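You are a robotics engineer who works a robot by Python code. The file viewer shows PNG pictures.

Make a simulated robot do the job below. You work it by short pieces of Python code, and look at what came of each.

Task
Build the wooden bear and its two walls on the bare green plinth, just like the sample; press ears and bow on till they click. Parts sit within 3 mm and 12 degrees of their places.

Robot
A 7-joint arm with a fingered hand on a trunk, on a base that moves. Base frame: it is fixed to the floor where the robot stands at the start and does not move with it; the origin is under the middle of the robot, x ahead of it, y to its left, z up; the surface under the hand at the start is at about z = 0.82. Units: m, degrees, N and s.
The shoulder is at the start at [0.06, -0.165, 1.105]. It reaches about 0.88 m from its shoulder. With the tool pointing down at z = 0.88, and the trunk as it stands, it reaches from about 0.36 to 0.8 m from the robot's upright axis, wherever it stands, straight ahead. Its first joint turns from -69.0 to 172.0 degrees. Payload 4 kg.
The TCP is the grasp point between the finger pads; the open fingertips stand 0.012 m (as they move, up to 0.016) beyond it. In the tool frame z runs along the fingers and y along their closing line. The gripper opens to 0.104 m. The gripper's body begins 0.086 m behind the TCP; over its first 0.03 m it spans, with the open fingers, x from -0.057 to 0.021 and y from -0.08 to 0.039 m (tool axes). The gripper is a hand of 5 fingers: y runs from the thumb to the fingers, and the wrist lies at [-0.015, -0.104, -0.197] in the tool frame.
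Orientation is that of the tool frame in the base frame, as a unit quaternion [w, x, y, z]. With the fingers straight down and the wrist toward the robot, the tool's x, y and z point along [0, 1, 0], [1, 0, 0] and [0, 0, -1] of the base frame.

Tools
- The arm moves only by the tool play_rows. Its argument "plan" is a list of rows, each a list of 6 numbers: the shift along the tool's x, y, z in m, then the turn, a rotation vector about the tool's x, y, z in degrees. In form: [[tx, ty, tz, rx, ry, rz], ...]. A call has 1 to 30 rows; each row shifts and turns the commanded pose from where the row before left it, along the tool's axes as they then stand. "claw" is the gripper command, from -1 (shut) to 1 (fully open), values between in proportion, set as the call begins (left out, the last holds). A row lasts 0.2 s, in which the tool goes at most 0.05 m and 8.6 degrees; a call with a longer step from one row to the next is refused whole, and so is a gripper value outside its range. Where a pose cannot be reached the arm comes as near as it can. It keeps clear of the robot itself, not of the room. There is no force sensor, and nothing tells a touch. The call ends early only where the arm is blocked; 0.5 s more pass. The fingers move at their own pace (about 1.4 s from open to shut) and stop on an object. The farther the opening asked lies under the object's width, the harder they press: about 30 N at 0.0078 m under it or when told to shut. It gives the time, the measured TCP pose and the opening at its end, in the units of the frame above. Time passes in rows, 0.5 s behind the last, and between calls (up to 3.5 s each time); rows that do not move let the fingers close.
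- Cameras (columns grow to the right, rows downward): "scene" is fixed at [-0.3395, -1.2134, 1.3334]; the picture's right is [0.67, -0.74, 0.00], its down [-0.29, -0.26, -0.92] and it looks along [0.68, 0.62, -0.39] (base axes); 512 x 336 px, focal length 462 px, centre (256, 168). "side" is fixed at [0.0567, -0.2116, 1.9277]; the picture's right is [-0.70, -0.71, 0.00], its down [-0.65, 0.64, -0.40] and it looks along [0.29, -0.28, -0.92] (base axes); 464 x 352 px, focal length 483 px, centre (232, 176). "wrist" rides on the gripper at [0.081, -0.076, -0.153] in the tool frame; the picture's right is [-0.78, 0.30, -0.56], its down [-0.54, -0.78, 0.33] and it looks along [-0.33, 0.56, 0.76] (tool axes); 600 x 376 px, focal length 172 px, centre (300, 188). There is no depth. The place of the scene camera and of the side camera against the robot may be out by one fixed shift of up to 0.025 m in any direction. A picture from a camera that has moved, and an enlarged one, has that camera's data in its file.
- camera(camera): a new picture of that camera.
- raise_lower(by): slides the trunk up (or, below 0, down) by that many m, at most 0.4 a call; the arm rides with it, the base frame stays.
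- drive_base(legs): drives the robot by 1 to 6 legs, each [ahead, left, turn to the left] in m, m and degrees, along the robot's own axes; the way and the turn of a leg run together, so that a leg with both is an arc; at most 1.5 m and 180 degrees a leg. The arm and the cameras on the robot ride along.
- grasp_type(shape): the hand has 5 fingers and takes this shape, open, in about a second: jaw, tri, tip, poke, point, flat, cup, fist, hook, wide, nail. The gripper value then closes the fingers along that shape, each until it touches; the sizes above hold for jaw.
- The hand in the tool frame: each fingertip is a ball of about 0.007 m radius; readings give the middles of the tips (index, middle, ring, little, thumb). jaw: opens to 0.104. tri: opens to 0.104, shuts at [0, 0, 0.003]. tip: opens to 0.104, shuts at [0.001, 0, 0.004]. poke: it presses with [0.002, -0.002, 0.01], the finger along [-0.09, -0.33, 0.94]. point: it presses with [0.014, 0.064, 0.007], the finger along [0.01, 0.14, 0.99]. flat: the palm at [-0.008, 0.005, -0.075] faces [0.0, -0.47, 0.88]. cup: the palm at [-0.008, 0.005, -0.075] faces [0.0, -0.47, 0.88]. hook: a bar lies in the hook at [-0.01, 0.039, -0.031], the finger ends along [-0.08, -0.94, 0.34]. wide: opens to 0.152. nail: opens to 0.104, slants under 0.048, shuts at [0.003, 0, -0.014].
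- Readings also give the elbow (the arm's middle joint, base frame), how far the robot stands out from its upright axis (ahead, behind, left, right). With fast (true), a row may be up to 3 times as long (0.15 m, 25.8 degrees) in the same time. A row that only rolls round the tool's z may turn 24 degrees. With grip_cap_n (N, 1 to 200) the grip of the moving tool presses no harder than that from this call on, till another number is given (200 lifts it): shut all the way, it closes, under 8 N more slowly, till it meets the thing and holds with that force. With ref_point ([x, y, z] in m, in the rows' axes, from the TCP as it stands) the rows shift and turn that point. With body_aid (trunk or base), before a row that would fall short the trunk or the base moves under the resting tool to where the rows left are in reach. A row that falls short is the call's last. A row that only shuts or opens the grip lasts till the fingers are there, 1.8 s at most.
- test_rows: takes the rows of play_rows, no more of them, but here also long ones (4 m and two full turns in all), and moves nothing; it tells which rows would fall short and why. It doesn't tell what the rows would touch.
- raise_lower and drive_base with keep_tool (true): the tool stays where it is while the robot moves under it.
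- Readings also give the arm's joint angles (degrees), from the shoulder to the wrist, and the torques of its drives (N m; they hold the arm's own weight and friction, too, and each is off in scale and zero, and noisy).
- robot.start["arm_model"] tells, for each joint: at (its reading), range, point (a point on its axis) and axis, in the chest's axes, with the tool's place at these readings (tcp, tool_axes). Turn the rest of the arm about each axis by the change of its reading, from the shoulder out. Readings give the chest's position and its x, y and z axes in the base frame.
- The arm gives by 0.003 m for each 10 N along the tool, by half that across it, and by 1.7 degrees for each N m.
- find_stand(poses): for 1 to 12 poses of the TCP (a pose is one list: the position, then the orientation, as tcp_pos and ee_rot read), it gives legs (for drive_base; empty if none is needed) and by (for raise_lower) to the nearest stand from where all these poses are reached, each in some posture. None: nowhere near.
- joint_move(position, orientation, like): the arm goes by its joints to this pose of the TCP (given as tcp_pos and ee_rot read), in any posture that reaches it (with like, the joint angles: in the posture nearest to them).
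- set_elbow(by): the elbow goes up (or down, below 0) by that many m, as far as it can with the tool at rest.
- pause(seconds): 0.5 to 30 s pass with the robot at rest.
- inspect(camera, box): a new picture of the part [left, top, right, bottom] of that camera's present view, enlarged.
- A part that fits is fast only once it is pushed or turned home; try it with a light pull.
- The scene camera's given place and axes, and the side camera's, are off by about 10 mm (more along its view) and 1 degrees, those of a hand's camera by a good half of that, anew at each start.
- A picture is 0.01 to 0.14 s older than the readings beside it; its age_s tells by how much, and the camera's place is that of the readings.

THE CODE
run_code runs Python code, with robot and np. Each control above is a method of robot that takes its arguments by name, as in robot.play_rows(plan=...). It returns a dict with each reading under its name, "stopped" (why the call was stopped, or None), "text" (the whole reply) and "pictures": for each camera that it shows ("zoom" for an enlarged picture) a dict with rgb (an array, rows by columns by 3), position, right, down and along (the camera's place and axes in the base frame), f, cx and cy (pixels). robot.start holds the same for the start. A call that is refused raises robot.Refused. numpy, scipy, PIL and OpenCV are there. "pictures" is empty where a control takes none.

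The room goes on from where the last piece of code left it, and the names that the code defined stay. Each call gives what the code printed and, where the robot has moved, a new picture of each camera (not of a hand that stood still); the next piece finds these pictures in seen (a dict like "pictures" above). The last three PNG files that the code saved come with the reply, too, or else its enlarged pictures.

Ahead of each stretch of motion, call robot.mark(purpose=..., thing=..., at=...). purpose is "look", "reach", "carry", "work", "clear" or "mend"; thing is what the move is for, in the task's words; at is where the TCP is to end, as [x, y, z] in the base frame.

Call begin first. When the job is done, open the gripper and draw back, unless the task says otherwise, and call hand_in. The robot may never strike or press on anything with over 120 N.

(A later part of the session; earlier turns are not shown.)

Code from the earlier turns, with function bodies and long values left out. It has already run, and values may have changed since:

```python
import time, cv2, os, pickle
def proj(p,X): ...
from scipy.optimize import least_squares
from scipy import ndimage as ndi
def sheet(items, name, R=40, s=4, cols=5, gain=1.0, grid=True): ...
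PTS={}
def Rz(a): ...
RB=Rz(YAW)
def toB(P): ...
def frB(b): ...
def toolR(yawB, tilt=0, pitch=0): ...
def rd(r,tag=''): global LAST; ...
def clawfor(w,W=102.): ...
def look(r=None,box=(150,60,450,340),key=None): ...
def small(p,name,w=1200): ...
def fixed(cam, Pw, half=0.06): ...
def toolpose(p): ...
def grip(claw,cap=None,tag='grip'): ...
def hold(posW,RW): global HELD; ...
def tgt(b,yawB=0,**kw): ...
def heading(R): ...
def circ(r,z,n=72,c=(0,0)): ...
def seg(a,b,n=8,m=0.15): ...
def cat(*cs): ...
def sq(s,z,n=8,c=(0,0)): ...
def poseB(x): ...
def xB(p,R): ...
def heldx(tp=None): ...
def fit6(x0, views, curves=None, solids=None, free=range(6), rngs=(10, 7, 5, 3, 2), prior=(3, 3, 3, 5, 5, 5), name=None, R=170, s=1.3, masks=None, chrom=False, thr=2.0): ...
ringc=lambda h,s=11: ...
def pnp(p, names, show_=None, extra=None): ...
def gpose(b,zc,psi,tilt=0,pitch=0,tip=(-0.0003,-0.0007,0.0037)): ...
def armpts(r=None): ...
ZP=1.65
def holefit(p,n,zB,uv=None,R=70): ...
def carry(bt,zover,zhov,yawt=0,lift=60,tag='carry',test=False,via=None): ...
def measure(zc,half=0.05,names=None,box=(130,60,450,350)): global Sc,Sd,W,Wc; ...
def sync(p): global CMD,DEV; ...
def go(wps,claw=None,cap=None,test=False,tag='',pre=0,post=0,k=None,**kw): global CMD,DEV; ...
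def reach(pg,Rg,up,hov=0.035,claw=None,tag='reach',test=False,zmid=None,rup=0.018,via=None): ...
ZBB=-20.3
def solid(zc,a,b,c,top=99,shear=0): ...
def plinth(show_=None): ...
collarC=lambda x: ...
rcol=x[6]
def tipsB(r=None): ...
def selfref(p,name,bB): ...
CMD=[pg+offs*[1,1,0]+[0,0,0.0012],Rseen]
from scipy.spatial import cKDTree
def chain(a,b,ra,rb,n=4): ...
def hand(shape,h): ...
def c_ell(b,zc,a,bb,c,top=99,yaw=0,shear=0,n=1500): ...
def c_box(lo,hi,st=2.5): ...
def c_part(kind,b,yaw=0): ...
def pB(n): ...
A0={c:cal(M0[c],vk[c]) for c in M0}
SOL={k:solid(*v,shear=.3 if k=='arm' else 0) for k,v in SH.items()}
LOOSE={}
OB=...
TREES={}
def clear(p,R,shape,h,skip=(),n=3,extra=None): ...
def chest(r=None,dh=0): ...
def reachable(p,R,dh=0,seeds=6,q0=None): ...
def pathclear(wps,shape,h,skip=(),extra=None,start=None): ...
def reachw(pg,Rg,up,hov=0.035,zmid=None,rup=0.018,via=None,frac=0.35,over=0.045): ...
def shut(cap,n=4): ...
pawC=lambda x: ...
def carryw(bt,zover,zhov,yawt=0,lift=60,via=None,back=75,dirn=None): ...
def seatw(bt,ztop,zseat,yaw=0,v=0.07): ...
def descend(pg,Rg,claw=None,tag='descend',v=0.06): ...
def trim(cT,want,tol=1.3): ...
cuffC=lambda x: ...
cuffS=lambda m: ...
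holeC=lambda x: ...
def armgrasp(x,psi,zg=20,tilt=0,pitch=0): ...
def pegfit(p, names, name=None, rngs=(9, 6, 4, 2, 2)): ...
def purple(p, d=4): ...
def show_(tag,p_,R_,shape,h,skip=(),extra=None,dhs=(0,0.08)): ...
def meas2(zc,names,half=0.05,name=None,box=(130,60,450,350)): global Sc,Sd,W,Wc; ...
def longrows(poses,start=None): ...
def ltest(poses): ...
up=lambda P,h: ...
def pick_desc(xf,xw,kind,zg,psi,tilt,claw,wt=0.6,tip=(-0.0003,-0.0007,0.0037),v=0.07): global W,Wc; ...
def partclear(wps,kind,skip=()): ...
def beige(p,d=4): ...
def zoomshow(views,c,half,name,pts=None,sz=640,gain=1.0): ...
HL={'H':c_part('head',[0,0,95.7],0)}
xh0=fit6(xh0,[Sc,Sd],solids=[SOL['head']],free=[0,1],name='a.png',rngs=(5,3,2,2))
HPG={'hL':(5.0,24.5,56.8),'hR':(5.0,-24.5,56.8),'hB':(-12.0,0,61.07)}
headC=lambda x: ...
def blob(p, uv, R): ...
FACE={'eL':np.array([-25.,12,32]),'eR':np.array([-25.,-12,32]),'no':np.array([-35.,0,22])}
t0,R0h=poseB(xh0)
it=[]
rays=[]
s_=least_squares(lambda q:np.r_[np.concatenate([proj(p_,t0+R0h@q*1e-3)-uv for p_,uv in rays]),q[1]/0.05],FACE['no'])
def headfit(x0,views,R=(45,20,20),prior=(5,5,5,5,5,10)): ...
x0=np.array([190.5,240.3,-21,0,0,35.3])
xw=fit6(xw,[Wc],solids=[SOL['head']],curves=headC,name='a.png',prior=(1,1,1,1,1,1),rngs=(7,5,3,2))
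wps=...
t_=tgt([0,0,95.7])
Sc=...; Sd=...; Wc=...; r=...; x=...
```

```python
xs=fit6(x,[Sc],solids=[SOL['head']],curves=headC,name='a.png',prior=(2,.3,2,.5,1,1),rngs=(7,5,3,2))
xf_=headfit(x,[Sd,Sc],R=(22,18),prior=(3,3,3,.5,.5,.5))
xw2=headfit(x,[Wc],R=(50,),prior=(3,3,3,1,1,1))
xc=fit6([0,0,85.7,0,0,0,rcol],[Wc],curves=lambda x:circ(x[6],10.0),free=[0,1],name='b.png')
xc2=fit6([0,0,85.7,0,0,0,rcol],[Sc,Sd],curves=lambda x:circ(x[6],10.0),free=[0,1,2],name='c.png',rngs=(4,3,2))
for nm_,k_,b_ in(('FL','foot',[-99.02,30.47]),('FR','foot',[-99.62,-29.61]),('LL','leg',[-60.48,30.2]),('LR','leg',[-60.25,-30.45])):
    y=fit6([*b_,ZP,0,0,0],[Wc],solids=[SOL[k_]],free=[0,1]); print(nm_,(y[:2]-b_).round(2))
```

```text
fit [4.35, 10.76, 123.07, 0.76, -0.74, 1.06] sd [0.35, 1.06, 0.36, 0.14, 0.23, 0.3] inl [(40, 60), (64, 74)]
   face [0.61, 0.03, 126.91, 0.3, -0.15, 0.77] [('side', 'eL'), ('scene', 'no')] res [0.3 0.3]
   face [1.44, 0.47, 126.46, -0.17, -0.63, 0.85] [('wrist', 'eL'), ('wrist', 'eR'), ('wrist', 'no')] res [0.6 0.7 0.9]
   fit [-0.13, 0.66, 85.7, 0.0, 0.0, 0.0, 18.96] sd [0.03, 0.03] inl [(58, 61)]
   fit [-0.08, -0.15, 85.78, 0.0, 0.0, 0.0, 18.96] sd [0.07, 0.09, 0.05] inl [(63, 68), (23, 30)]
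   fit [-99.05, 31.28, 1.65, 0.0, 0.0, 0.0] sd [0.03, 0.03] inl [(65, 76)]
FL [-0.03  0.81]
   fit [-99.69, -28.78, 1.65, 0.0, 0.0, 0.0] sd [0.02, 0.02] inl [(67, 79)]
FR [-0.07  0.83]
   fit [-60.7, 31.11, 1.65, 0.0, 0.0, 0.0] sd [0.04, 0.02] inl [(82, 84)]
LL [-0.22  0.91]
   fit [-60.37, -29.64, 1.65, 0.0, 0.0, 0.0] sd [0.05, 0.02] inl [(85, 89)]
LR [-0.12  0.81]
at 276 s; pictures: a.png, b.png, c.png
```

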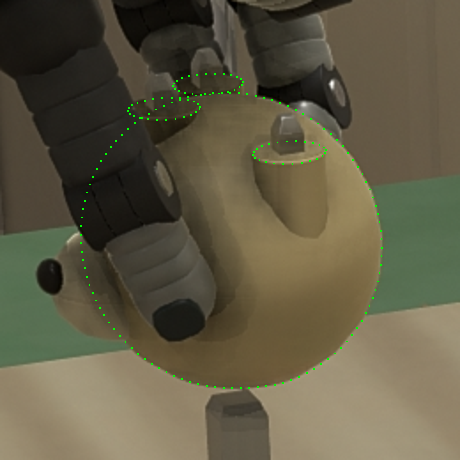

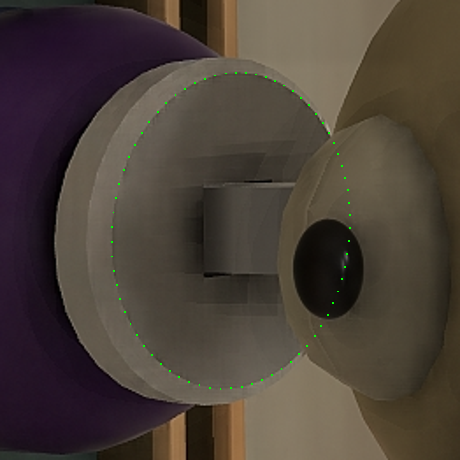

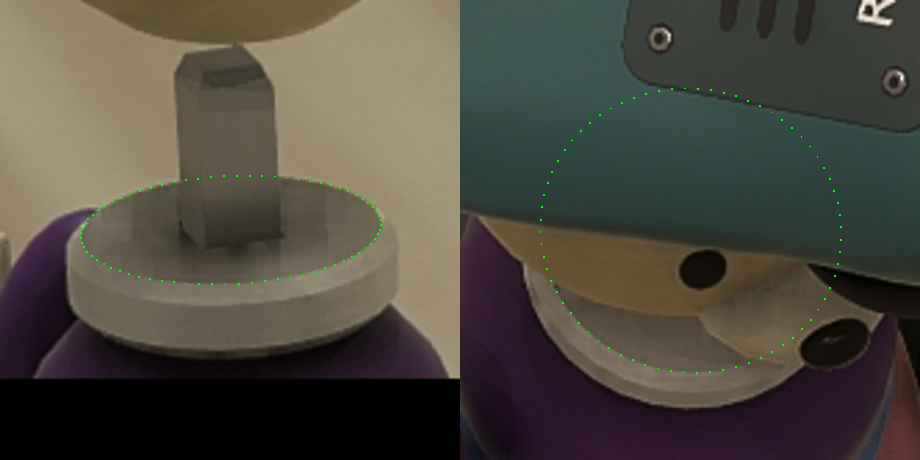

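```python
CMD[0]=CMD[0]+RB@np.array([0.1,-0.8,0])*1e-3
x=np.array([0.9,-0.15,126.8,0.2,-0.45,0.9]); hold(*poseB(x))
wps=[tgt([0,0,121.5],0,v=0.025,r=0.002),tgt([0,0,113.5],0,v=0.016,r=0.002),tgt([0,0,102],0,v=0.05,r=0.003),tgt([0,0,96.4],0,v=0.025)]
r=go(wps,tag='seat head',k=0.3)
W=look(box=(100,40,450,376)); Wc=pnp(W,[]); sync(Wc); xh=heldx(); print(xh.round(2))
Sc=fixed('scene',frB(xh[:3]+[0,0,25]),0.07); Sd=fixed('side',frB(xh[:3]+[0,0,25]),0.07)
xs=fit6(np.r_[0,0,xh[2:]],[Sc],solids=[SOL['head']],curves=headC,free=[0,2,3,4,5],name='a.png',prior=(2,.3,2,.5,1,1),rngs=(7,5,3,2))
zoomshow([Sc,W],frB(xh[:3]+[0,0,15]),0.06,'b.png',sz=560,gain=1.3)
```

```text
seat head (7 rows) t 278.3 tcp [0.2585, -0.4934, 0.9865] B [  1.4   3.6 126.9] q [0.152, 0.466, 0.867, -0.09] w 0.0559 stopped None
   j [-24.9, 58.1, -0.5, 121.2, 33.3, -45.4, -5.7] elbowB [-321. -277.  368.] tq [4.52, 12.29, 7.43, 4.73, -0.2, 0.88, -0.09]
   read-cmd mm(B) [ 0.9 -1.1  1.5] deg(B) [-0.14 -0.26  0.03]
   pnp [] shift [0. 0. 0.] [0. 0. 0.] res px None
   seen-cmd mm(B) [ 0.02 -0.64  1.54] deg(B) [-0.17 -0.23  0.01]
[ 1.400e-01 -7.200e-01  9.795e+01 -1.700e-01 -2.300e-01  1.000e-02]
   fit [0.09, 0.0, 97.13, 0.24, 0.19, -0.03] sd [0.16, 0.07, 0.14, 0.22, 0.23] inl [(41, 63), (46, 74)]
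at 278 s; pictures: scene, wrist, side, a.png, b.png
```

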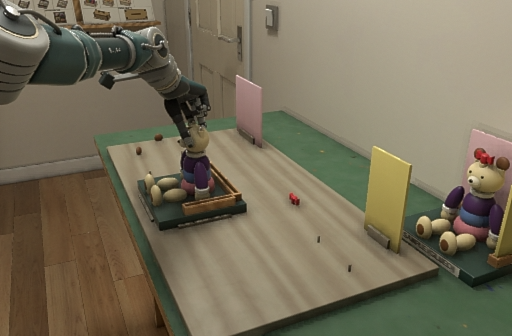

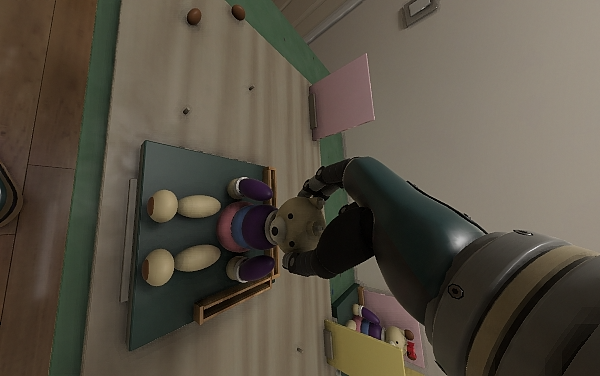

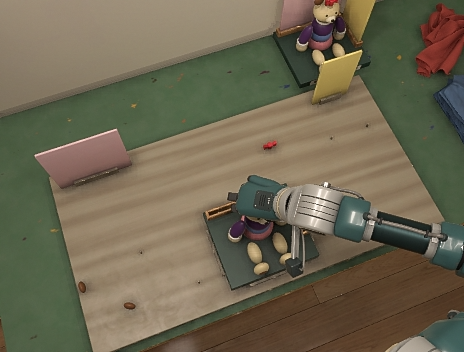

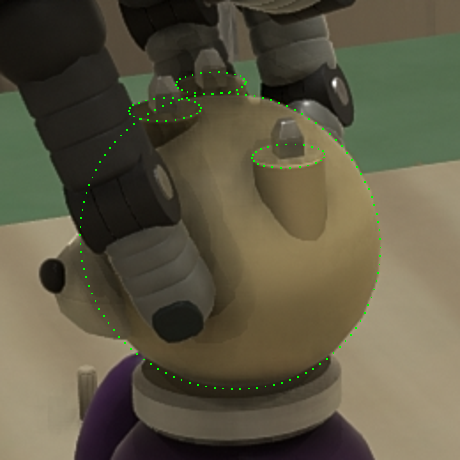

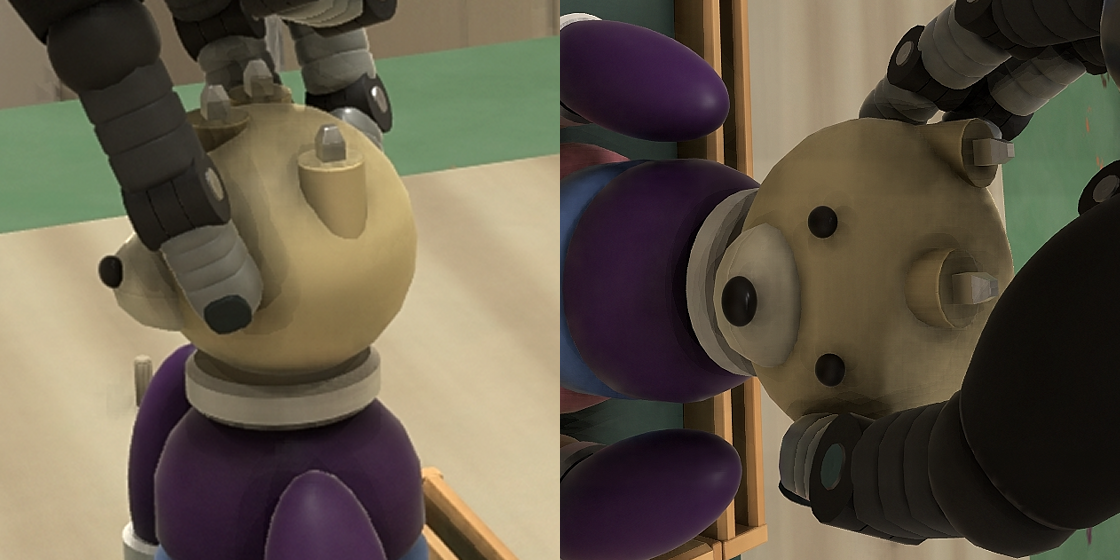

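```python
robot.mark(purpose='clear',thing='head',at=(CMD[0]+[0,0,0.06]).round(4).tolist())
r=grip(clawfor(86))
OB['Head']=HL['H']
Sc=fixed('scene',frB([0,0,120]),0.07)
xs=fit6([0,0,95.7,0,0,0],[Sc],solids=[SOL['head']],curves=headC,free=[0,2,3,4,5],name='c.png',prior=(2,.3,2,.5,1,2),rngs=(7,5,3,2))
EA={}
for n in('ear1','ear2'):
    xg=LOOSE[n][1].copy(); Sc=fixed('scene',frB(xg[:3]+[0,0,10]),0.04); Sd=fixed('side',frB(xg[:3]+[0,0,10]),0.04)
    EA[n]=fit6(xg,[Sc,Sd],solids=[SOL['ear']],free=[0,1,5],name=n+'.png',rngs=(6,4,3,2,2))
tipT2=(0.0008,-0.0005,0.0037)
xg=EA['ear1']; pg,Rg=gpose(xg,ZBB+11.8,xg[5]+180,0,tip=tipT2)
print(reachable(pg,Rg),clear(pg,Rg,'tip',20,skip=('ear1',)))
wps=[dict(p=CMD[0]+[0,0,0.058],r=0.015),dict(p=frB([0,110,185]),R=toolR(68,-12),r=0.06),dict(p=pg+[0,0,0.085],R=Rg,r=0.04),dict(p=pg+[0,0,0.04],v=0.1)]
pathclear(wps,'tri',50); r=go(wps,test=True)
```

```text
grip t 279.8 tcp [0.2583, -0.4938, 0.9864] B [  1.3   3.2 126.8] q [0.152, 0.466, 0.867, -0.09] w 0.0886 stopped None
   j [-25.0, 58.2, -0.5, 121.2, 33.3, -45.3, -5.7] elbowB [-319. -276.  372.] tq [4.45, 11.63, 6.92, 3.95, -0.2, 0.7, -0.05]
   read-cmd mm(B) [ 0.8 -0.9 -0.2] deg(B) [ 0.02 -0.03  0.02]
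   tips [[8.7, 51.5, 4.2], [-8.6, 50.0, 4.5], [-25.0, -6.2, -58.3], [-35.6, -8.6, -62.7], [-0.3, -51.8, 2.8]]
   fit [-0.21, 0.0, 95.69, 0.53, 0.67, 0.6] sd [0.14, 0.07, 0.14, 0.19, 0.32] inl [(46, 66), (44, 74)]
   fit [9.54, 406.2, -20.3, 0.0, 0.0, -87.88] sd [0.04, 0.04, 0.45] inl [(90, 90), (86, 86)]
   fit [-66.22, 321.08, -20.3, 0.0, 0.0, -29.7] sd [0.04, 0.06, 0.37] inl [(90, 90), (90, 90)]
([55.0, 15.0, -90.0, 51.0, 98.0, -32.0, -48.0], np.float64(0.0), 38, [-103.0, 56.0, 349.0]) [(4.2, 'board', None), (75.1, 'ear2', [0, -31, -16]), (102.0, 'studFL', [0, -31, -16])]
   path [('Head', (6.4, np.float64(0.0))), ('body', (30.9, np.float64(0.0))), ('pC', (31.9, np.float64(0.0))), ('ArmR', (35.7, np.float64(0.0))), ('board', (44.2, np.float64(15.0)))]
15 rows: every row is in reach
at 280 s; pictures: scene, wrist, side, c.png, ear1.png, ear2.png
```

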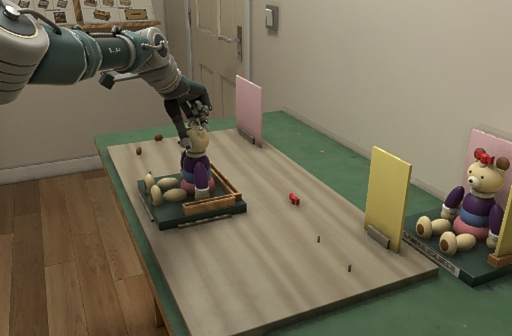

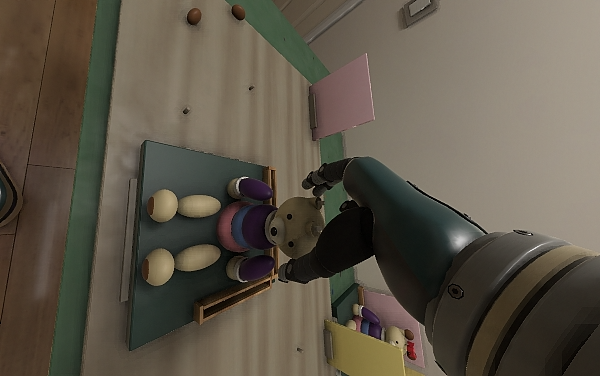

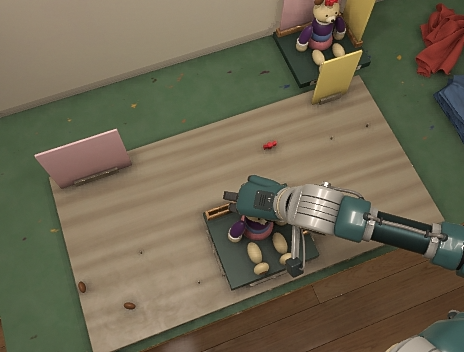

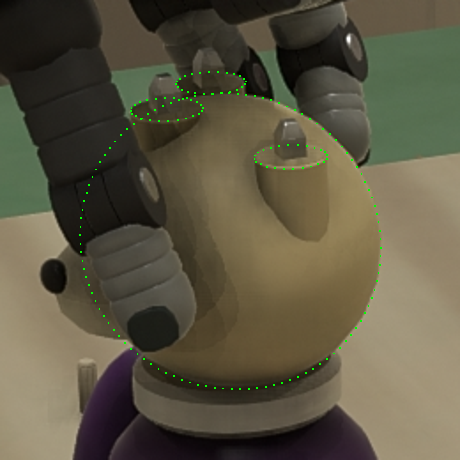

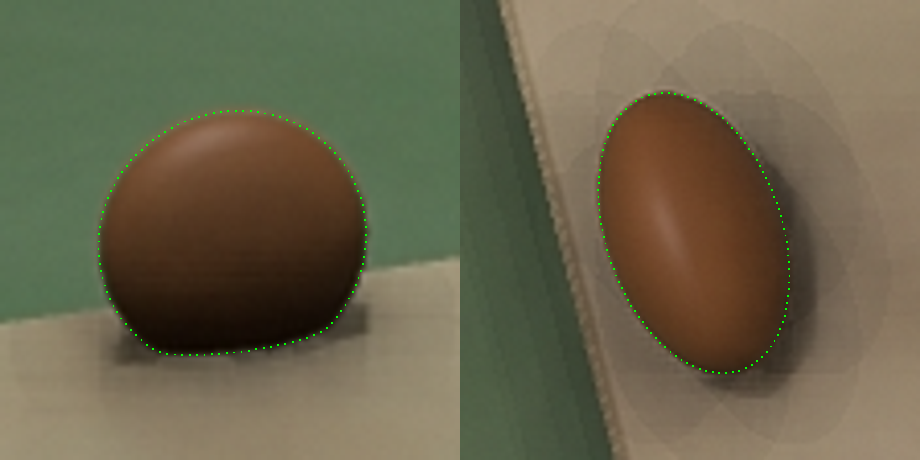

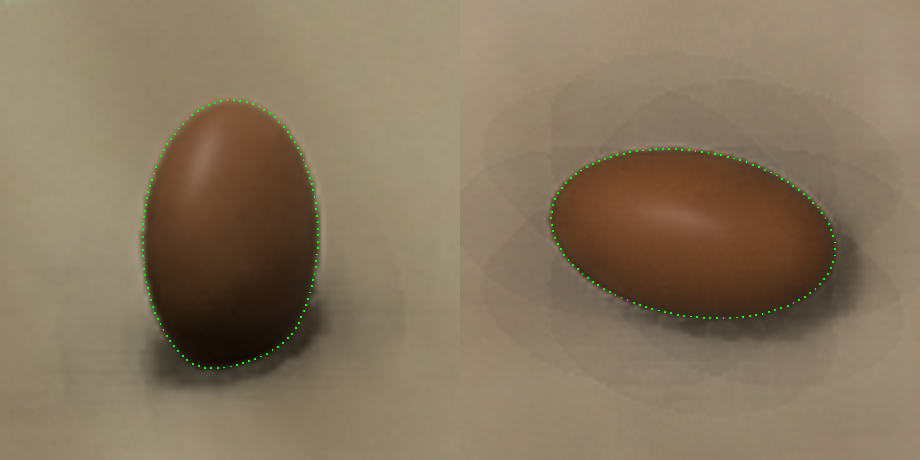

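```python
robot.mark(purpose='reach',thing='ear',at=pg.round(4).tolist())
r=go(wps,tag='to ear1')
r=rd(robot.grasp_type(shape='tip'),'tip'); print((np.array(r['fingertips'])*1e3).round(1).tolist())
W=look(); Wc=pnp(W,[]); sync(Wc)
xw=fit6(xg,[Wc],solids=[SOL['ear']],free=[0,1],name='a.png')
def armclear(r=None,skip=()):
    r=r or LAST; P,A=armpts(r); P=np.array([toB(q) for q in P]); e=toB(r['elbow']); S_=[(*e,78)]
    S_+=[(*(P[2]+(e-P[2])*t),60) for t in(0,.3,.6)]+[(*(P[4]+(P[5]-P[4])*t),48) for t in np.linspace(-.2,.8,8)]+[(*P[5],60)]
    S_=np.array(S_); out=[]
    for k,Q in OB.items():
        if k in skip or k=='board': continue
        if id(Q) not in TREES: TREES[id(Q)]=(Q,cKDTree(Q))
        out.append((round(float((TREES[id(Q)][1].query(S_[:,:3])[0]-S_[:,3]).min())),k))
    print('   arm',sorted(out)[:3])
armclear()
Sc=fixed('scene',frB([0,0,140]),0.05); Sd=fixed('side',frB([0,0,140]),0.05); zoomshow([Sc,Sd],frB([0,0,140]),0.042,'b.png')
```

```text
to ear1 (15 rows) t 283.3 tcp [0.4262, -0.1238, 0.8992] B [ 11.6 409.4  39.6] q [-0.002, 0.185, 0.983, 0.002] w 0.0887 stopped None
   j [36.8, 10.4, -44.3, 62.1, 57.3, -57.0, -45.6] elbowB [-167.   50.  280.] tq [16.27, 0.05, 4.95, 5.76, 0.38, 0.51, -0.1]
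   read-cmd mm(B) [1.3 2.6 4.4] deg(B) [ 0.17  0.27 -0.48]
tip t 284.2 tcp [0.4266, -0.1239, 0.8998] B [ 12.  409.4  40.2] q [-0.002, 0.18, 0.984, 0.003] w 0.0972 stopped None
   j [37.0, 10.3, -44.3, 61.5, 57.8, -57.1, -46.5] elbowB [-166.   49.  279.] tq [17.0, -0.72, 5.05, 5.19, 0.41, 0.53, -0.09]
[[-0.1, 58.1, 2.3], [-8.4, -4.0, -42.7], [-24.3, -6.5, -56.0], [-37.3, -9.1, -62.0], [-0.1, -58.7, 2.1]]
   pnp [] shift [0. 0. 0.] [0. 0. 0.] res px None
   seen-cmd mm(B) [1.31 3.48 4.65] deg(B) [0.24 0.22 0.15]
   fit [8.43, 406.65, -20.3, 0.0, 0.0, -87.88] sd [0.04, 0.03] inl [(77, 89)]
   arm [(119, 'Head'), (153, 'pC'), (160, 'body')]
at 292 s; pictures: scene, wrist, side, a.png, b.png
```

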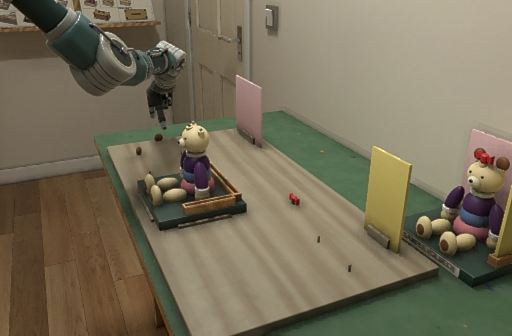

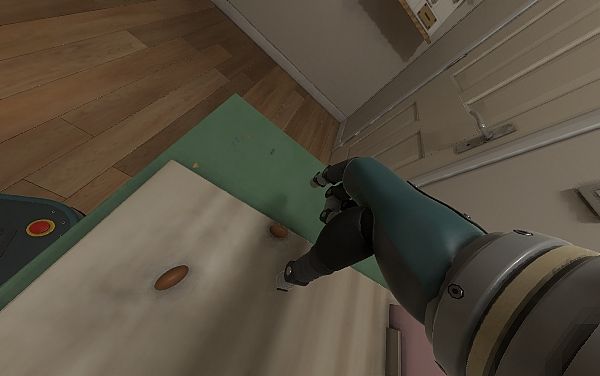

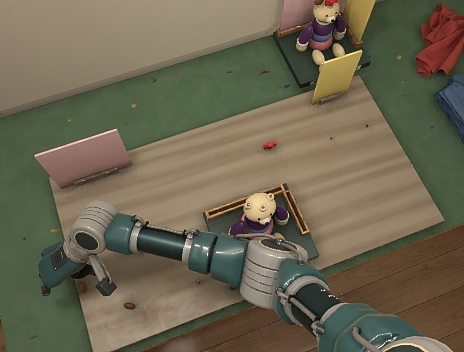

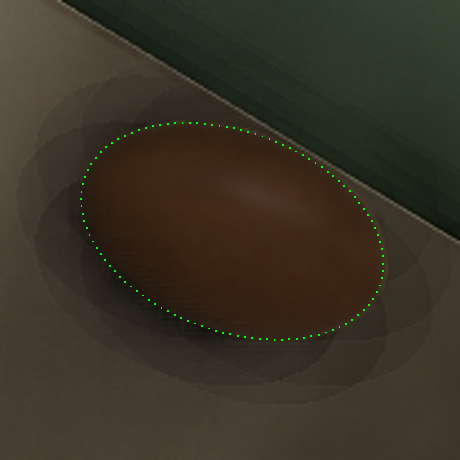

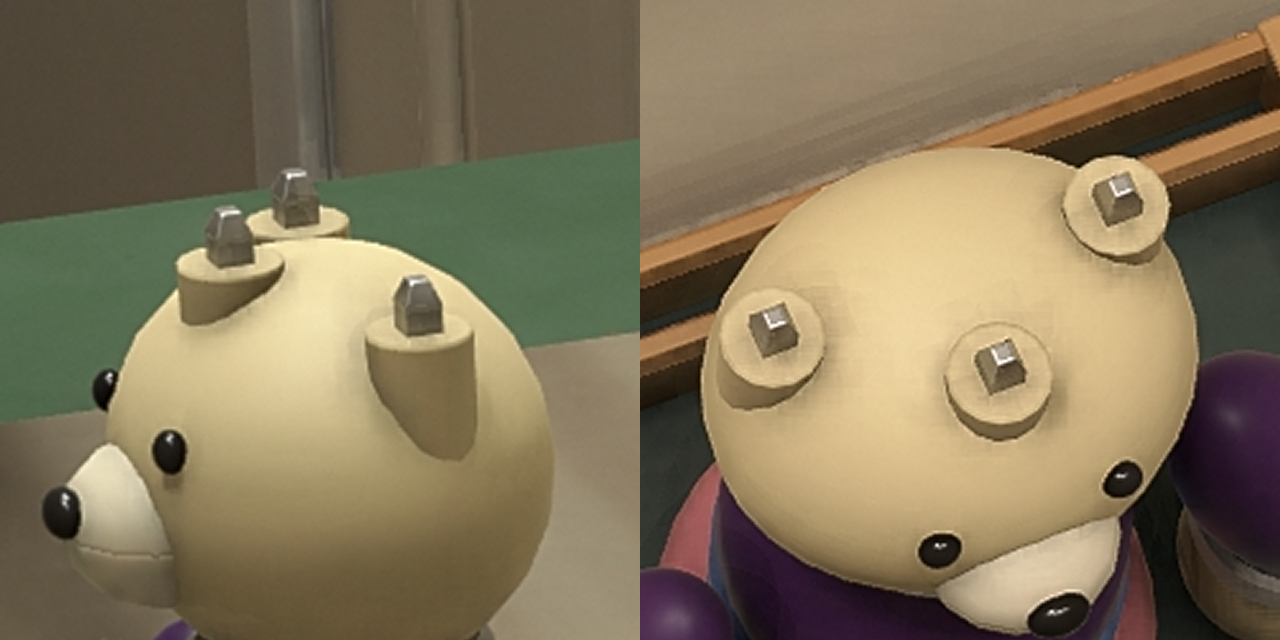

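```python
xH=fit6([0,0,95.7,0,0,0],[Sc,Sd],solids=[SOL['head']],curves=headC,name='a.png',prior=(1,1,1,1,1,3),rngs=(5,3,2,2))
HP_={}
ims=[]
for n,q in HPG.items():
    t,Rp=poseB(xH); c=toB(t+Rp@(np.array(q)-[0,0,7])*1e-3)
    y=fit6([*c,0,0,0,7.0],[Sc,Sd],curves=lambda x:circ(x[6],0,48),free=[0,1,2,6],rngs=(3,2,2),prior=(1,1,1,1,1,1))
    HP_[n]=y[:3]
pts=np.concatenate([[frB(b+q) for q in cat(sq(5,0),sq(5,3.5),sq(2.6,7))[0]] for b in HP_.values()])
zoomshow([Sc,Sd],frB(HP_['hR']+[0,0,3]),0.012,'b.png',pts)
print(HP_)
```

```text
fit [0.27, 0.17, 95.6, 0.1, 0.05, 1.02] sd [0.09, 0.07, 0.04, 0.1, 0.12, 0.13] inl [(55, 70), (54, 80), (56, 72), (71, 83)]
   fit [4.72, 24.89, 145.35, 0.0, 0.0, 0.0, 6.75] sd [0.05, 0.05, 0.08, 0.04] inl [(34, 46), (48, 48)]
   fit [5.73, -24.42, 145.22, 0.0, 0.0, 0.0, 6.88] sd [0.06, 0.05, 0.09, 0.04] inl [(36, 48), (48, 48)]
   fit [-11.62, -0.09, 149.66, 0.0, 0.0, 0.0, 7.01] sd [0.05, 0.07, 0.06, 0.04] inl [(40, 45), (36, 48)]
{'hL': array([  4.72433483,  24.89223919, 145.34991809]), 'hR': array([  5.73484082, -24.41872167, 145.22061079]), 'hB': array([-1.16167436e+01, -9.32363391e-02,  1.49662534e+02])}
at 292 s; pictures: a.png, b.png
```

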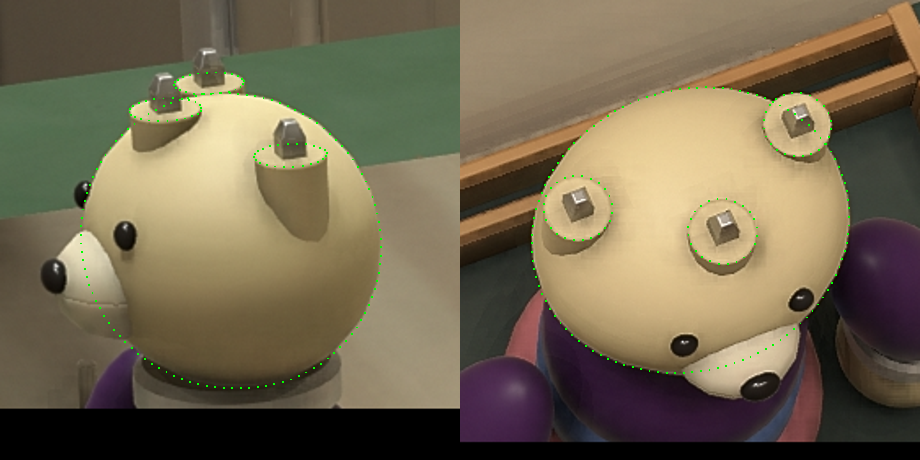

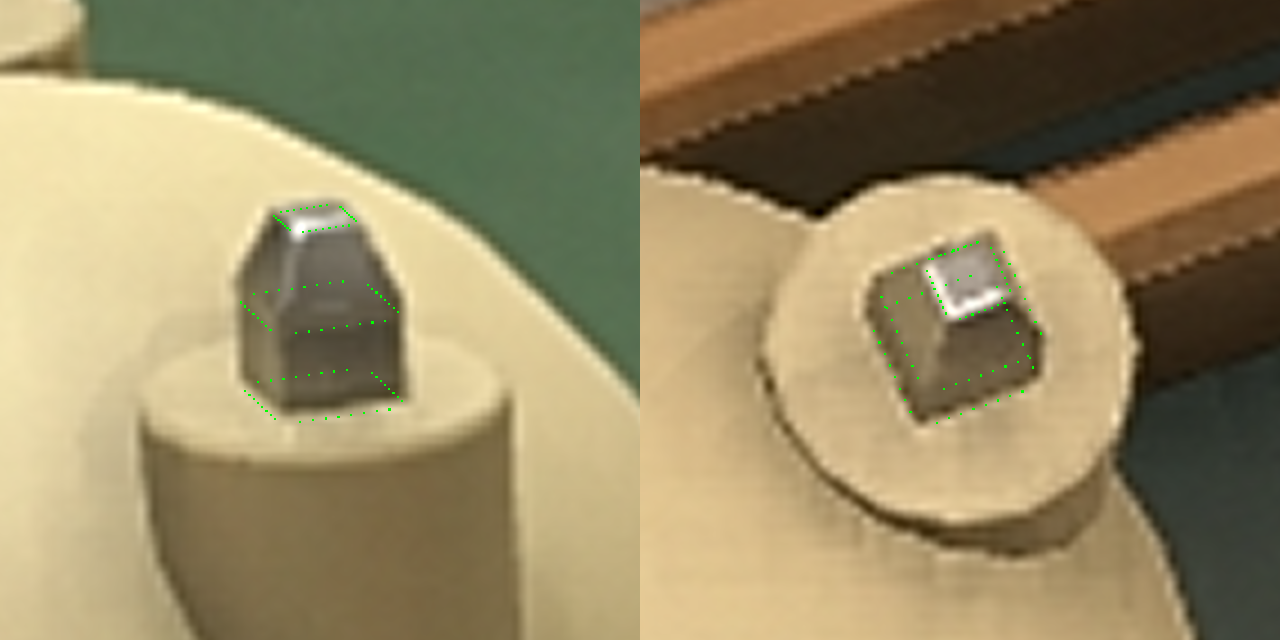

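```python
HPB={'hL':np.array([4.75,24.8,145.45]),'hR':np.array([5.7,-24.4,145.45]),'hB':np.array([-11.65,-0.05,149.7])}
xg=EA['ear1']; xg2=xg.copy(); xg2[:2]=0.7*xw[:2]+0.3*xg[:2]
pg,Rg=gpose(xg2,ZBB+12.3,xg[5]+180,0,tip=(0.0003,-0.0005,0.0035))
r=go([dict(p=pg+[0,0,0.009],R=Rg,v=0.05,r=0.004),dict(p=pg,v=0.025)],claw=clawfor(30),tag='descend',k=0.6)
W=look(); Wc=pnp(W,[]); sync(Wc)
xw=fit6(xg2,[Wc],solids=[SOL['ear']],free=[0,1,2],name='a.png',prior=(3,3,1,1,1,1))
print((CMD[1].T@(frB(xw[:3]+[0,0,9.4])-CMD[0])*1e3).round(2),(np.array(r['fingertips'])*1e3).round(1)[[0,1,4]].tolist(),(tipsB()[[0,4],2]-ZBB).round(1))
Sc=fixed('scene',frB(xg[:3]+[0,0,10]),0.05); zoomshow([Sc,W],frB(xg[:3]+[0,0,12]),0.04,'b.png',sz=500,gain=1.4)
```

```text
descend (6 rows) t 296.1 tcp [0.4227, -0.1243, 0.854] B [  8.6 407.5  -5.6] q [0.001, 0.185, 0.983, 0.0] w 0.0277 stopped None
   j [35.8, 7.6, -44.2, 53.2, 58.8, -51.6, -52.7] elbowB [-176.   66.  275.] tq [16.33, -0.13, 4.3, 5.58, 0.41, 0.54, -0.06]
   read-cmd mm(B) [-0.4  0.5 -1.1] deg(B) [ 0.02 -0.11 -0.48]
   pnp [] shift [0. 0. 0.] [0. 0. 0.] res px None
   seen-cmd mm(B) [-1.23  0.66 -0.97] deg(B) [ 0.08 -0.12 -0.35]
   fit [6.57, 405.17, -17.59, 0.0, 0.0, -87.88] sd [0.14, 0.13, 0.25] inl [(65, 80)]
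[ 1.33 -2.48  2.71] [[0.5, 21.9, 3.4], [-8.9, -3.9, -47.1], [-0.5, -24.1, 2.8]] [11.5 12. ]
at 296 s; pictures: scene, wrist, side, a.png, b.png
```

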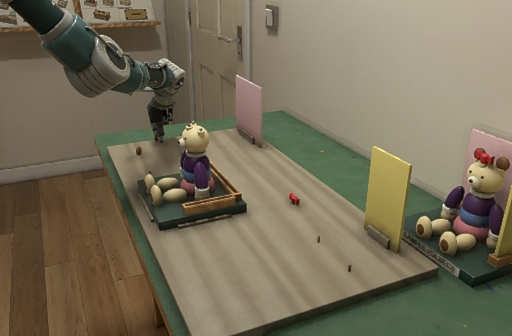

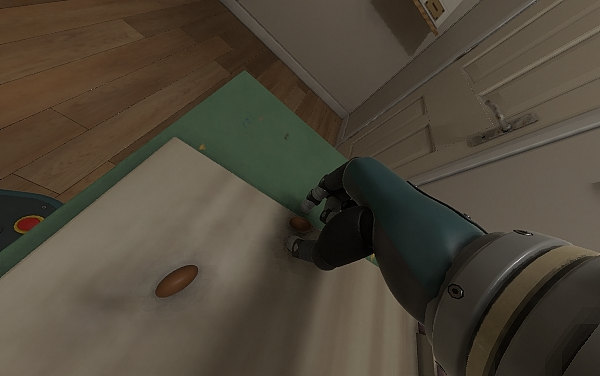

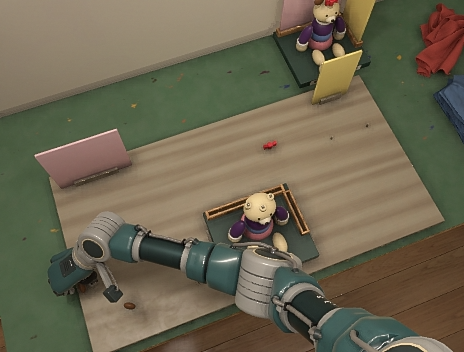

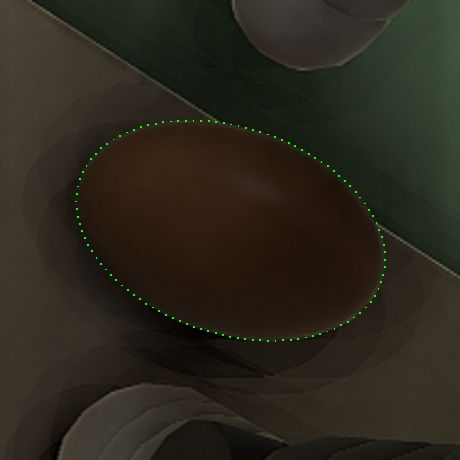

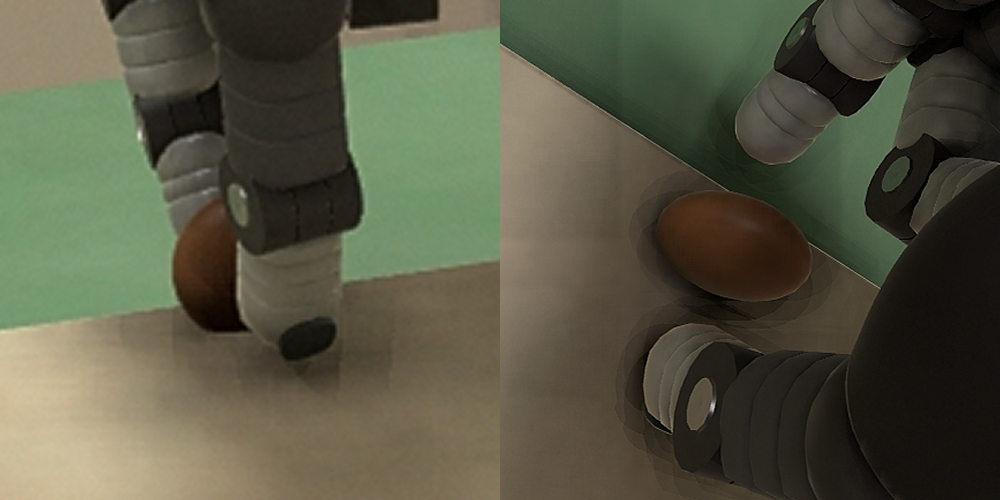

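```python
r=shut(6,5)
W=look(); Wc=pnp(W,[]); sync(Wc)
x0=xg2.copy()
xw=fit6(x0,[Wc],solids=[SOL['ear']],free=[0,1,2,3,5],name='a.png',prior=(3,3,0.5,2,2,5))
print((CMD[1].T@(frB(xw[:3]+[0,0,9.4])-CMD[0])*1e3).round(2))
Sc=fixed('scene',frB(xg[:3]+[0,0,10]),0.05); zoomshow([Sc,W],frB(xg[:3]+[0,0,12]),0.04,'b.png',sz=500,gain=1.4)
```

```text
shut t 298.2 tcp [0.4228, -0.1243, 0.854] B [  8.7 407.6  -5.6] q [0.001, 0.185, 0.983, 0.0] w 0.0103 stopped None
   j [35.8, 7.6, -44.2, 53.2, 58.9, -51.6, -52.7] elbowB [-176.   66.  275.] tq [16.61, -0.83, 4.09, 5.28, 0.43, 0.48, -0.1]
   read-cmd mm(B) [ 0.9 -0.1 -0.1] deg(B) [-0.06  0.01 -0.13]
   tips [[0.7, 10.8, 4.1], [-7.9, -2.8, -55.3], [0.2, -13.9, 3.6]]
   pnp [] shift [0. 0. 0.] [0. 0. 0.] res px None
   seen-cmd mm(B) [ 0.12 -0.02  0.  ] deg(B) [-0. -0.  0.]
   fit [7.28, 406.56, -17.82, -1.21, 0.0, -88.25] sd [0.25, 0.2, 0.5, 0.6, 0.44] inl [(61, 76)]
[ 0.69 -1.1   2.95]
at 298 s; pictures: scene, wrist, side, a.png, b.png
```

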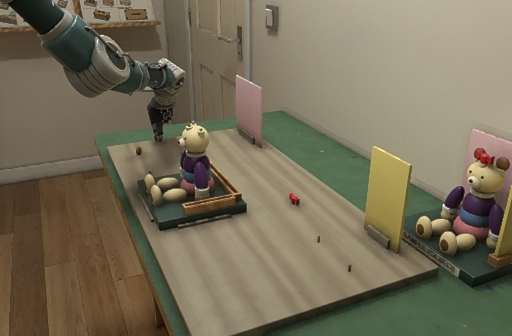

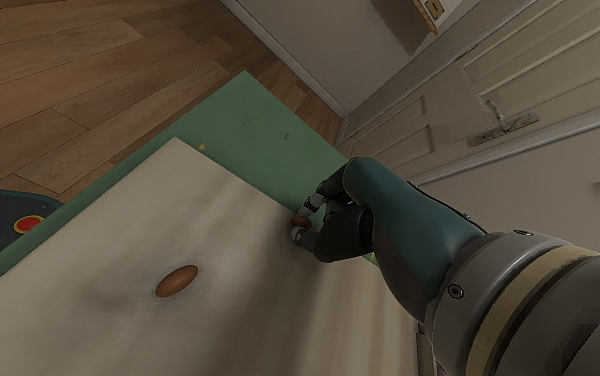

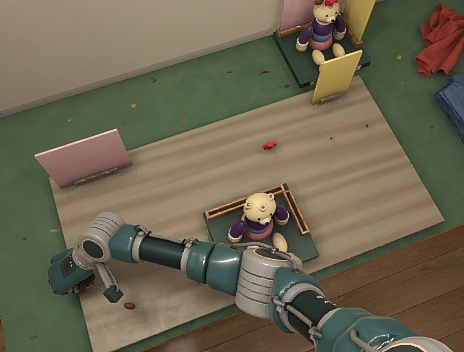

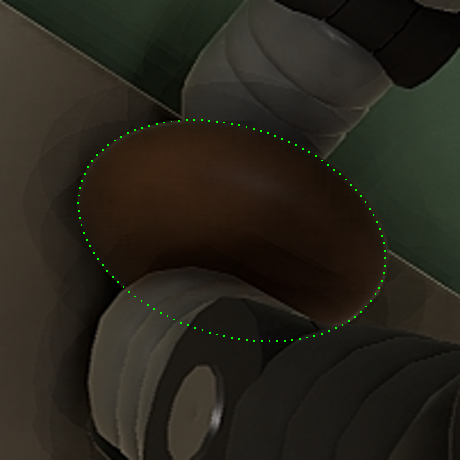

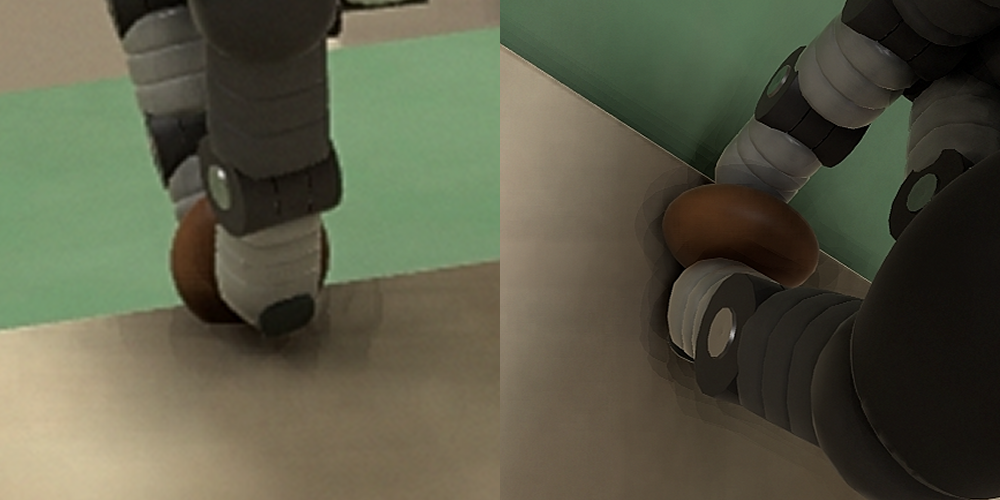

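```python
xw[5]+=180; xw[3]=0; xw[:3]=toB(CMD[0]+CMD[1]@np.array([0.4,-1.2,3.8])*1e-3)-[0,0,9.4]; hold(*poseB(xw)); OB.pop('ear1',None)
bL=HPB['hL']
wps=[dict(p=CMD[0]+[0,0,0.006],v=0.04,r=0.002),dict(p=CMD[0]+[0,0,0.05],r=0.04),tgt([5,220,160],45,r=0.08),tgt([5,65,182],6,r=0.03),tgt([*bL[:2],176],1,r=0.008,v=0.14),tgt([*bL[:2],161.5],1,v=0.06)]
pathclear(wps,'tip',13); partclear(wps,'ear'); r=go(wps,test=True)
t_=tgt(bL,1); print(clear(t_['p'],t_['R'],'tip',13),clear(t_['p']-[0,0,0.005],t_['R'],'tip',13))
robot.mark(purpose='carry',thing='ear',at=t_['p'].round(4).tolist())
if 'every row' in r['text']:
    r=go(wps,tag='carry ear1',post=1)
    W=look(); Wc=pnp(W,[]); sync(Wc); xh=heldx(); print(xh.round(2))
    Sc=fixed('scene',frB([0,10,150]),0.05); Sd=fixed('side',frB([0,10,150]),0.05)
    x=fit6(xh,[Wc],solids=[SOL['ear']],name='a.png',free=[0,1,2,4,5],prior=(2,2,1,2,2,4))
    zoomshow([Sc,Sd,W],frB(bL+[0,0,15]),0.035,'b.png',sz=520,gain=1.3); small(W,'c.png',900)
```

```text
path [('board', (3.5, np.float64(0.0))), ('Head', (11.7, np.float64(18.0))), ('pC', (48.1, np.float64(18.0))), ('body', (68.1, np.float64(18.0))), ('ear2', (76.3, np.float64(0.0)))]
   part [('Head', (8.8, 18.0)), ('pC', (44.1, 18.0))]
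18 rows: every row is in reach
[(-2.1, 'Head', [0, -13, 3]), (33.4, 'pC', [0, -13, 3]), (52.1, 'body', [0, -13, 3])] [(-2.8, 'Head', [0, -13, 3]), (29.1, 'pC', [0, -13, 3]), (47.1, 'body', [0, -13, 3])]
carry ear1 (19 rows) t 302.5 tcp [0.2718, -0.4767, 1.0369] B [  7.1  24.2 177.3] q [0.002, 0.827, 0.563, -0.004] w 0.0103 stopped None
   j [-10.4, 40.4, 1.9, 128.0, 17.0, -82.9, 42.3] elbowB [-319. -201.  283.] tq [5.66, 10.27, 5.66, 5.05, -0.48, 0.46, -0.08]
   read-cmd mm(B) [ 1.2 -0.2  2.6] deg(B) [-0.39  0.14  0.43]
   pnp [] shift [0. 0. 0.] [0. 0. 0.] res px None
   seen-cmd mm(B) [ 0.98 -0.26  1.68] deg(B) [-0.38  0.16  0.5 ]
[ 5.6900e+00  2.4440e+01  1.6318e+02 -3.8000e-01  1.6000e-01  1.5000e+00]
   fit [5.81, 24.76, 164.38, -0.38, 1.29, 2.92] sd [0.14, 0.19, 0.36, 0.52, 0.38] inl [(69, 74)]
at 302 s; pictures: scene, wrist, side, a.png, b.png, c.png
```

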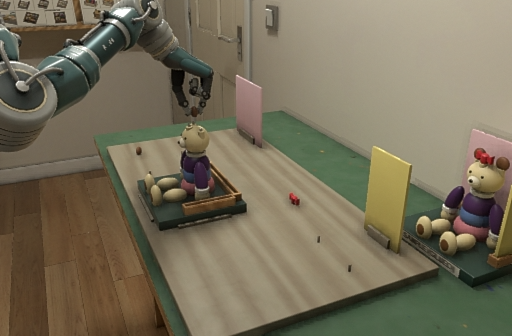

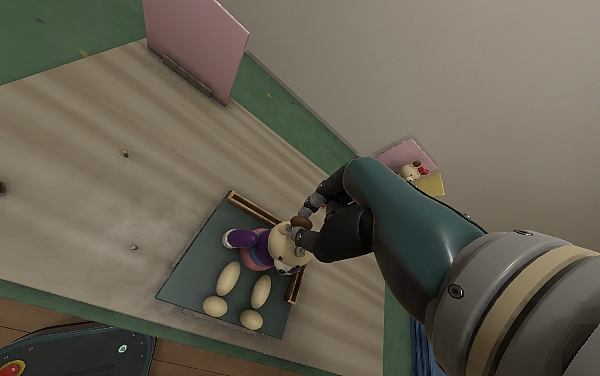

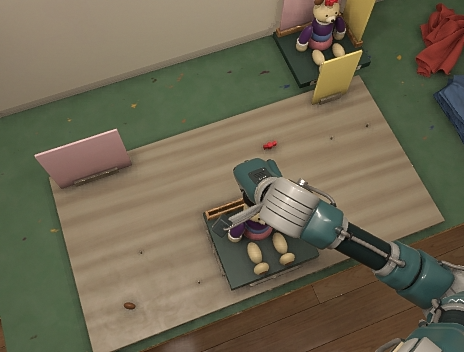

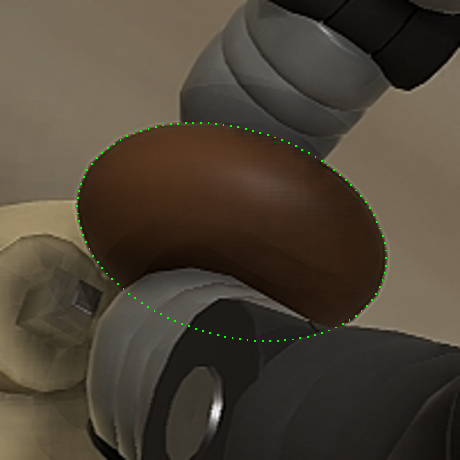

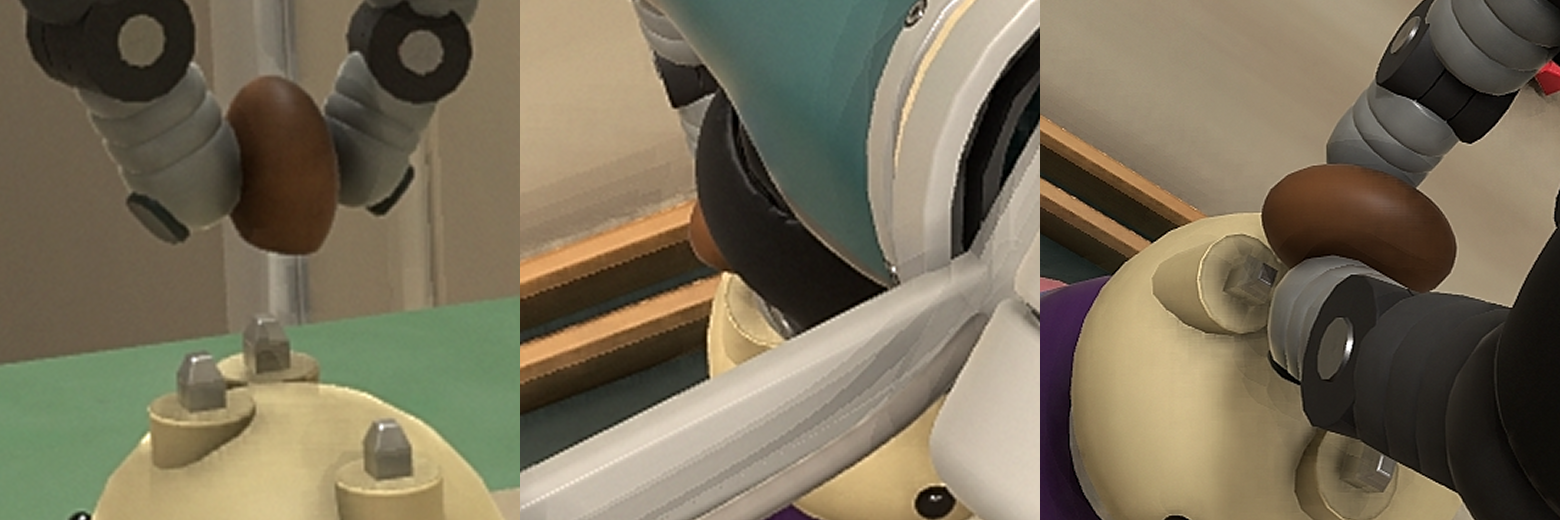

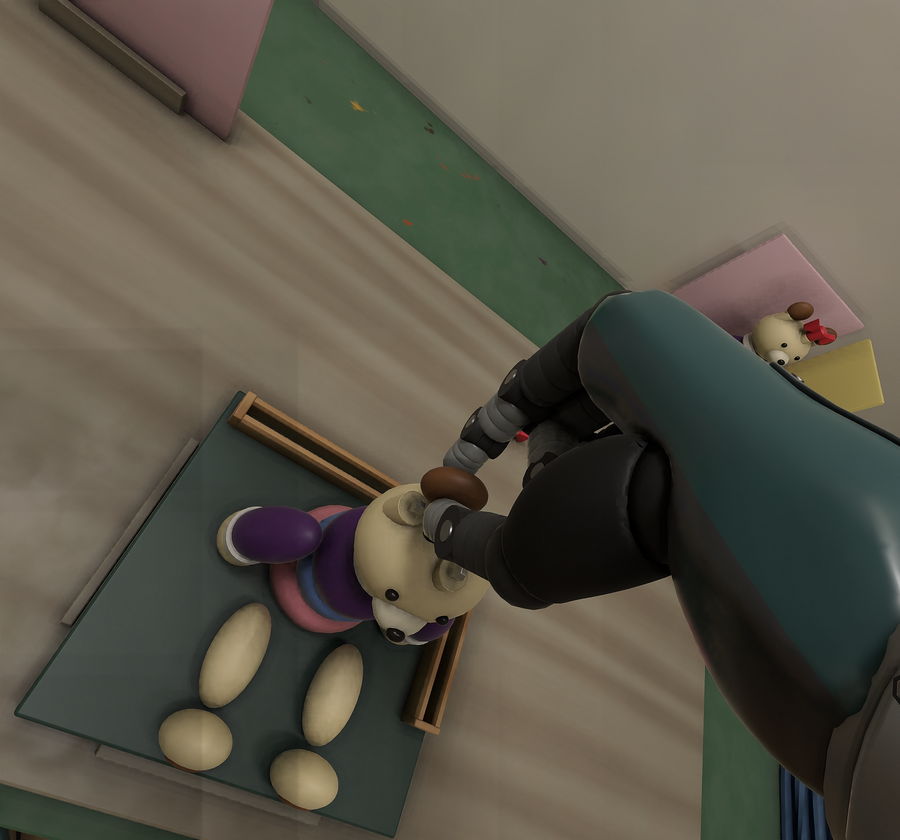

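```python
def sethead(xH):
    t,Rp=poseB(xH)
    for k_,q in FACE.items(): PTS['H'+k_]=t+Rp@q*1e-3
    for n,b in HPB.items(): PTS['H'+n]=frB(b+[0,0,7.0])
sethead(xH)
def sqfit(p,n,s_=2.6,yaw=1.0,rg_mm=2.5):
    b=pB(n); u,v=proj(p,PTS[n]); X,T=sq(s_,0,10); X=np.array([frB(b+Rz(yaw)@q) for q in X]); T=T@Rz(yaw).T; uv=proj(p,X); d=proj(p,X+1e-4*T@RB.T)-uv; d/=np.linalg.norm(d,axis=1,keepdims=True); N=np.c_[d[:,1],-d[:,0]]
    g=ndi.gaussian_filter(p['rgb'][int(v)-70:int(v)+70,int(u)-70:int(u)+70].astype(float).mean(2),0.8); gy,gx=np.gradient(g); o=np.array([int(u)-70,int(v)-70])+0.5
    rg=int(rg_mm*1e-3*p['f']/((PTS[n]-p['position'])@p['along']))+2; best=(-1,0,0)
    for du in np.arange(-rg,rg+.1,.5):
        for dv in np.arange(-rg,rg+.1,.5):
            q=(uv-o+[du,dv])[:,::-1].T; e=np.abs(ndi.map_coordinates(gx,q,order=1)*N[:,0]+ndi.map_coordinates(gy,q,order=1)*N[:,1]); sc=np.sqrt(np.minimum(e,8).reshape(4,-1).mean(1)).sum()
            if sc>best[0]: best=(sc,du,dv)
    return np.array([u+best[1],v+best[2]]),uv+best[1:]
def headpnp(W,face=('eL','no'),pegs=(),name=None):
    ex={}; it=[]
    for k_ in face:
        uv=blob(W,proj(W,PTS['H'+k_]),42)
        if uv is not None: ex['H'+k_]=uv; it.append((W,*uv,k_,[uv]))
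    for n in pegs:
        c,pts=sqfit(W,'H'+n); ex['H'+n]=c; it.append((W,*c,n,pts))
    if name: sheet(it,name,R=40,s=3.5,cols=5,gain=1.4)
    Wc=pnp(W,[],extra=ex); print('   res',{n:(proj(Wc,PTS[n])-ex[n]).round(1).tolist() for n in ex}); return Wc
def brown(p,d=3):
    f=ndi.gaussian_filter(p['rgb'].astype(float),(1.0,1.0,0))
    def m(uv,N):
        g=lambda q:np.stack([ndi.map_coordinates(f[...,k],q[:,::-1].T,order=1) for k in range(3)],1)
        isb=lambda c:(c[:,0]>c[:,1]*1.4)&(c[:,0]>c[:,2]*2)
        return isb(g(uv-N*(d+2)))&~isb(g(uv+N*(d+3)))
    return m
Wc=headpnp(W,('eL','no'),('hL',),'b.png'); sync(Wc); xh=heldx(); print(xh.round(2))
x=fit6(xh,[Wc,Sc,Sd],solids=[SOL['ear']],name='a.png',prior=(2,2,2,3,4,4),masks=[brown(Wc,10),brown(Sc,4),brown(Sd,4)],rngs=(8,6,4,3,2,2))
```

```text
pnp ['HeL', 'HhL'] shift [ 0.55 -0.1   0.12] [0.04 0.01 0.04] res px 0.29
   res {'HeL': [-0.3, -0.1], 'HhL': [0.3, 0.1]}
   seen-cmd mm(B) [0.65 0.18 0.14] deg(B) [ 0.03 -0.05 -0.01]
[ 6.3400e+00  2.4630e+01  1.6332e+02 -3.5000e-01  1.1000e-01  1.4900e+00]
   fit [7.23, 23.35, 162.93, -5.36, 1.86, 3.26] sd [0.1, 0.19, 0.05, 1.05, 0.44, 0.44] inl [(59, 70), (38, 66), (8, 8)]
at 302 s; pictures: b.png, a.png
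```

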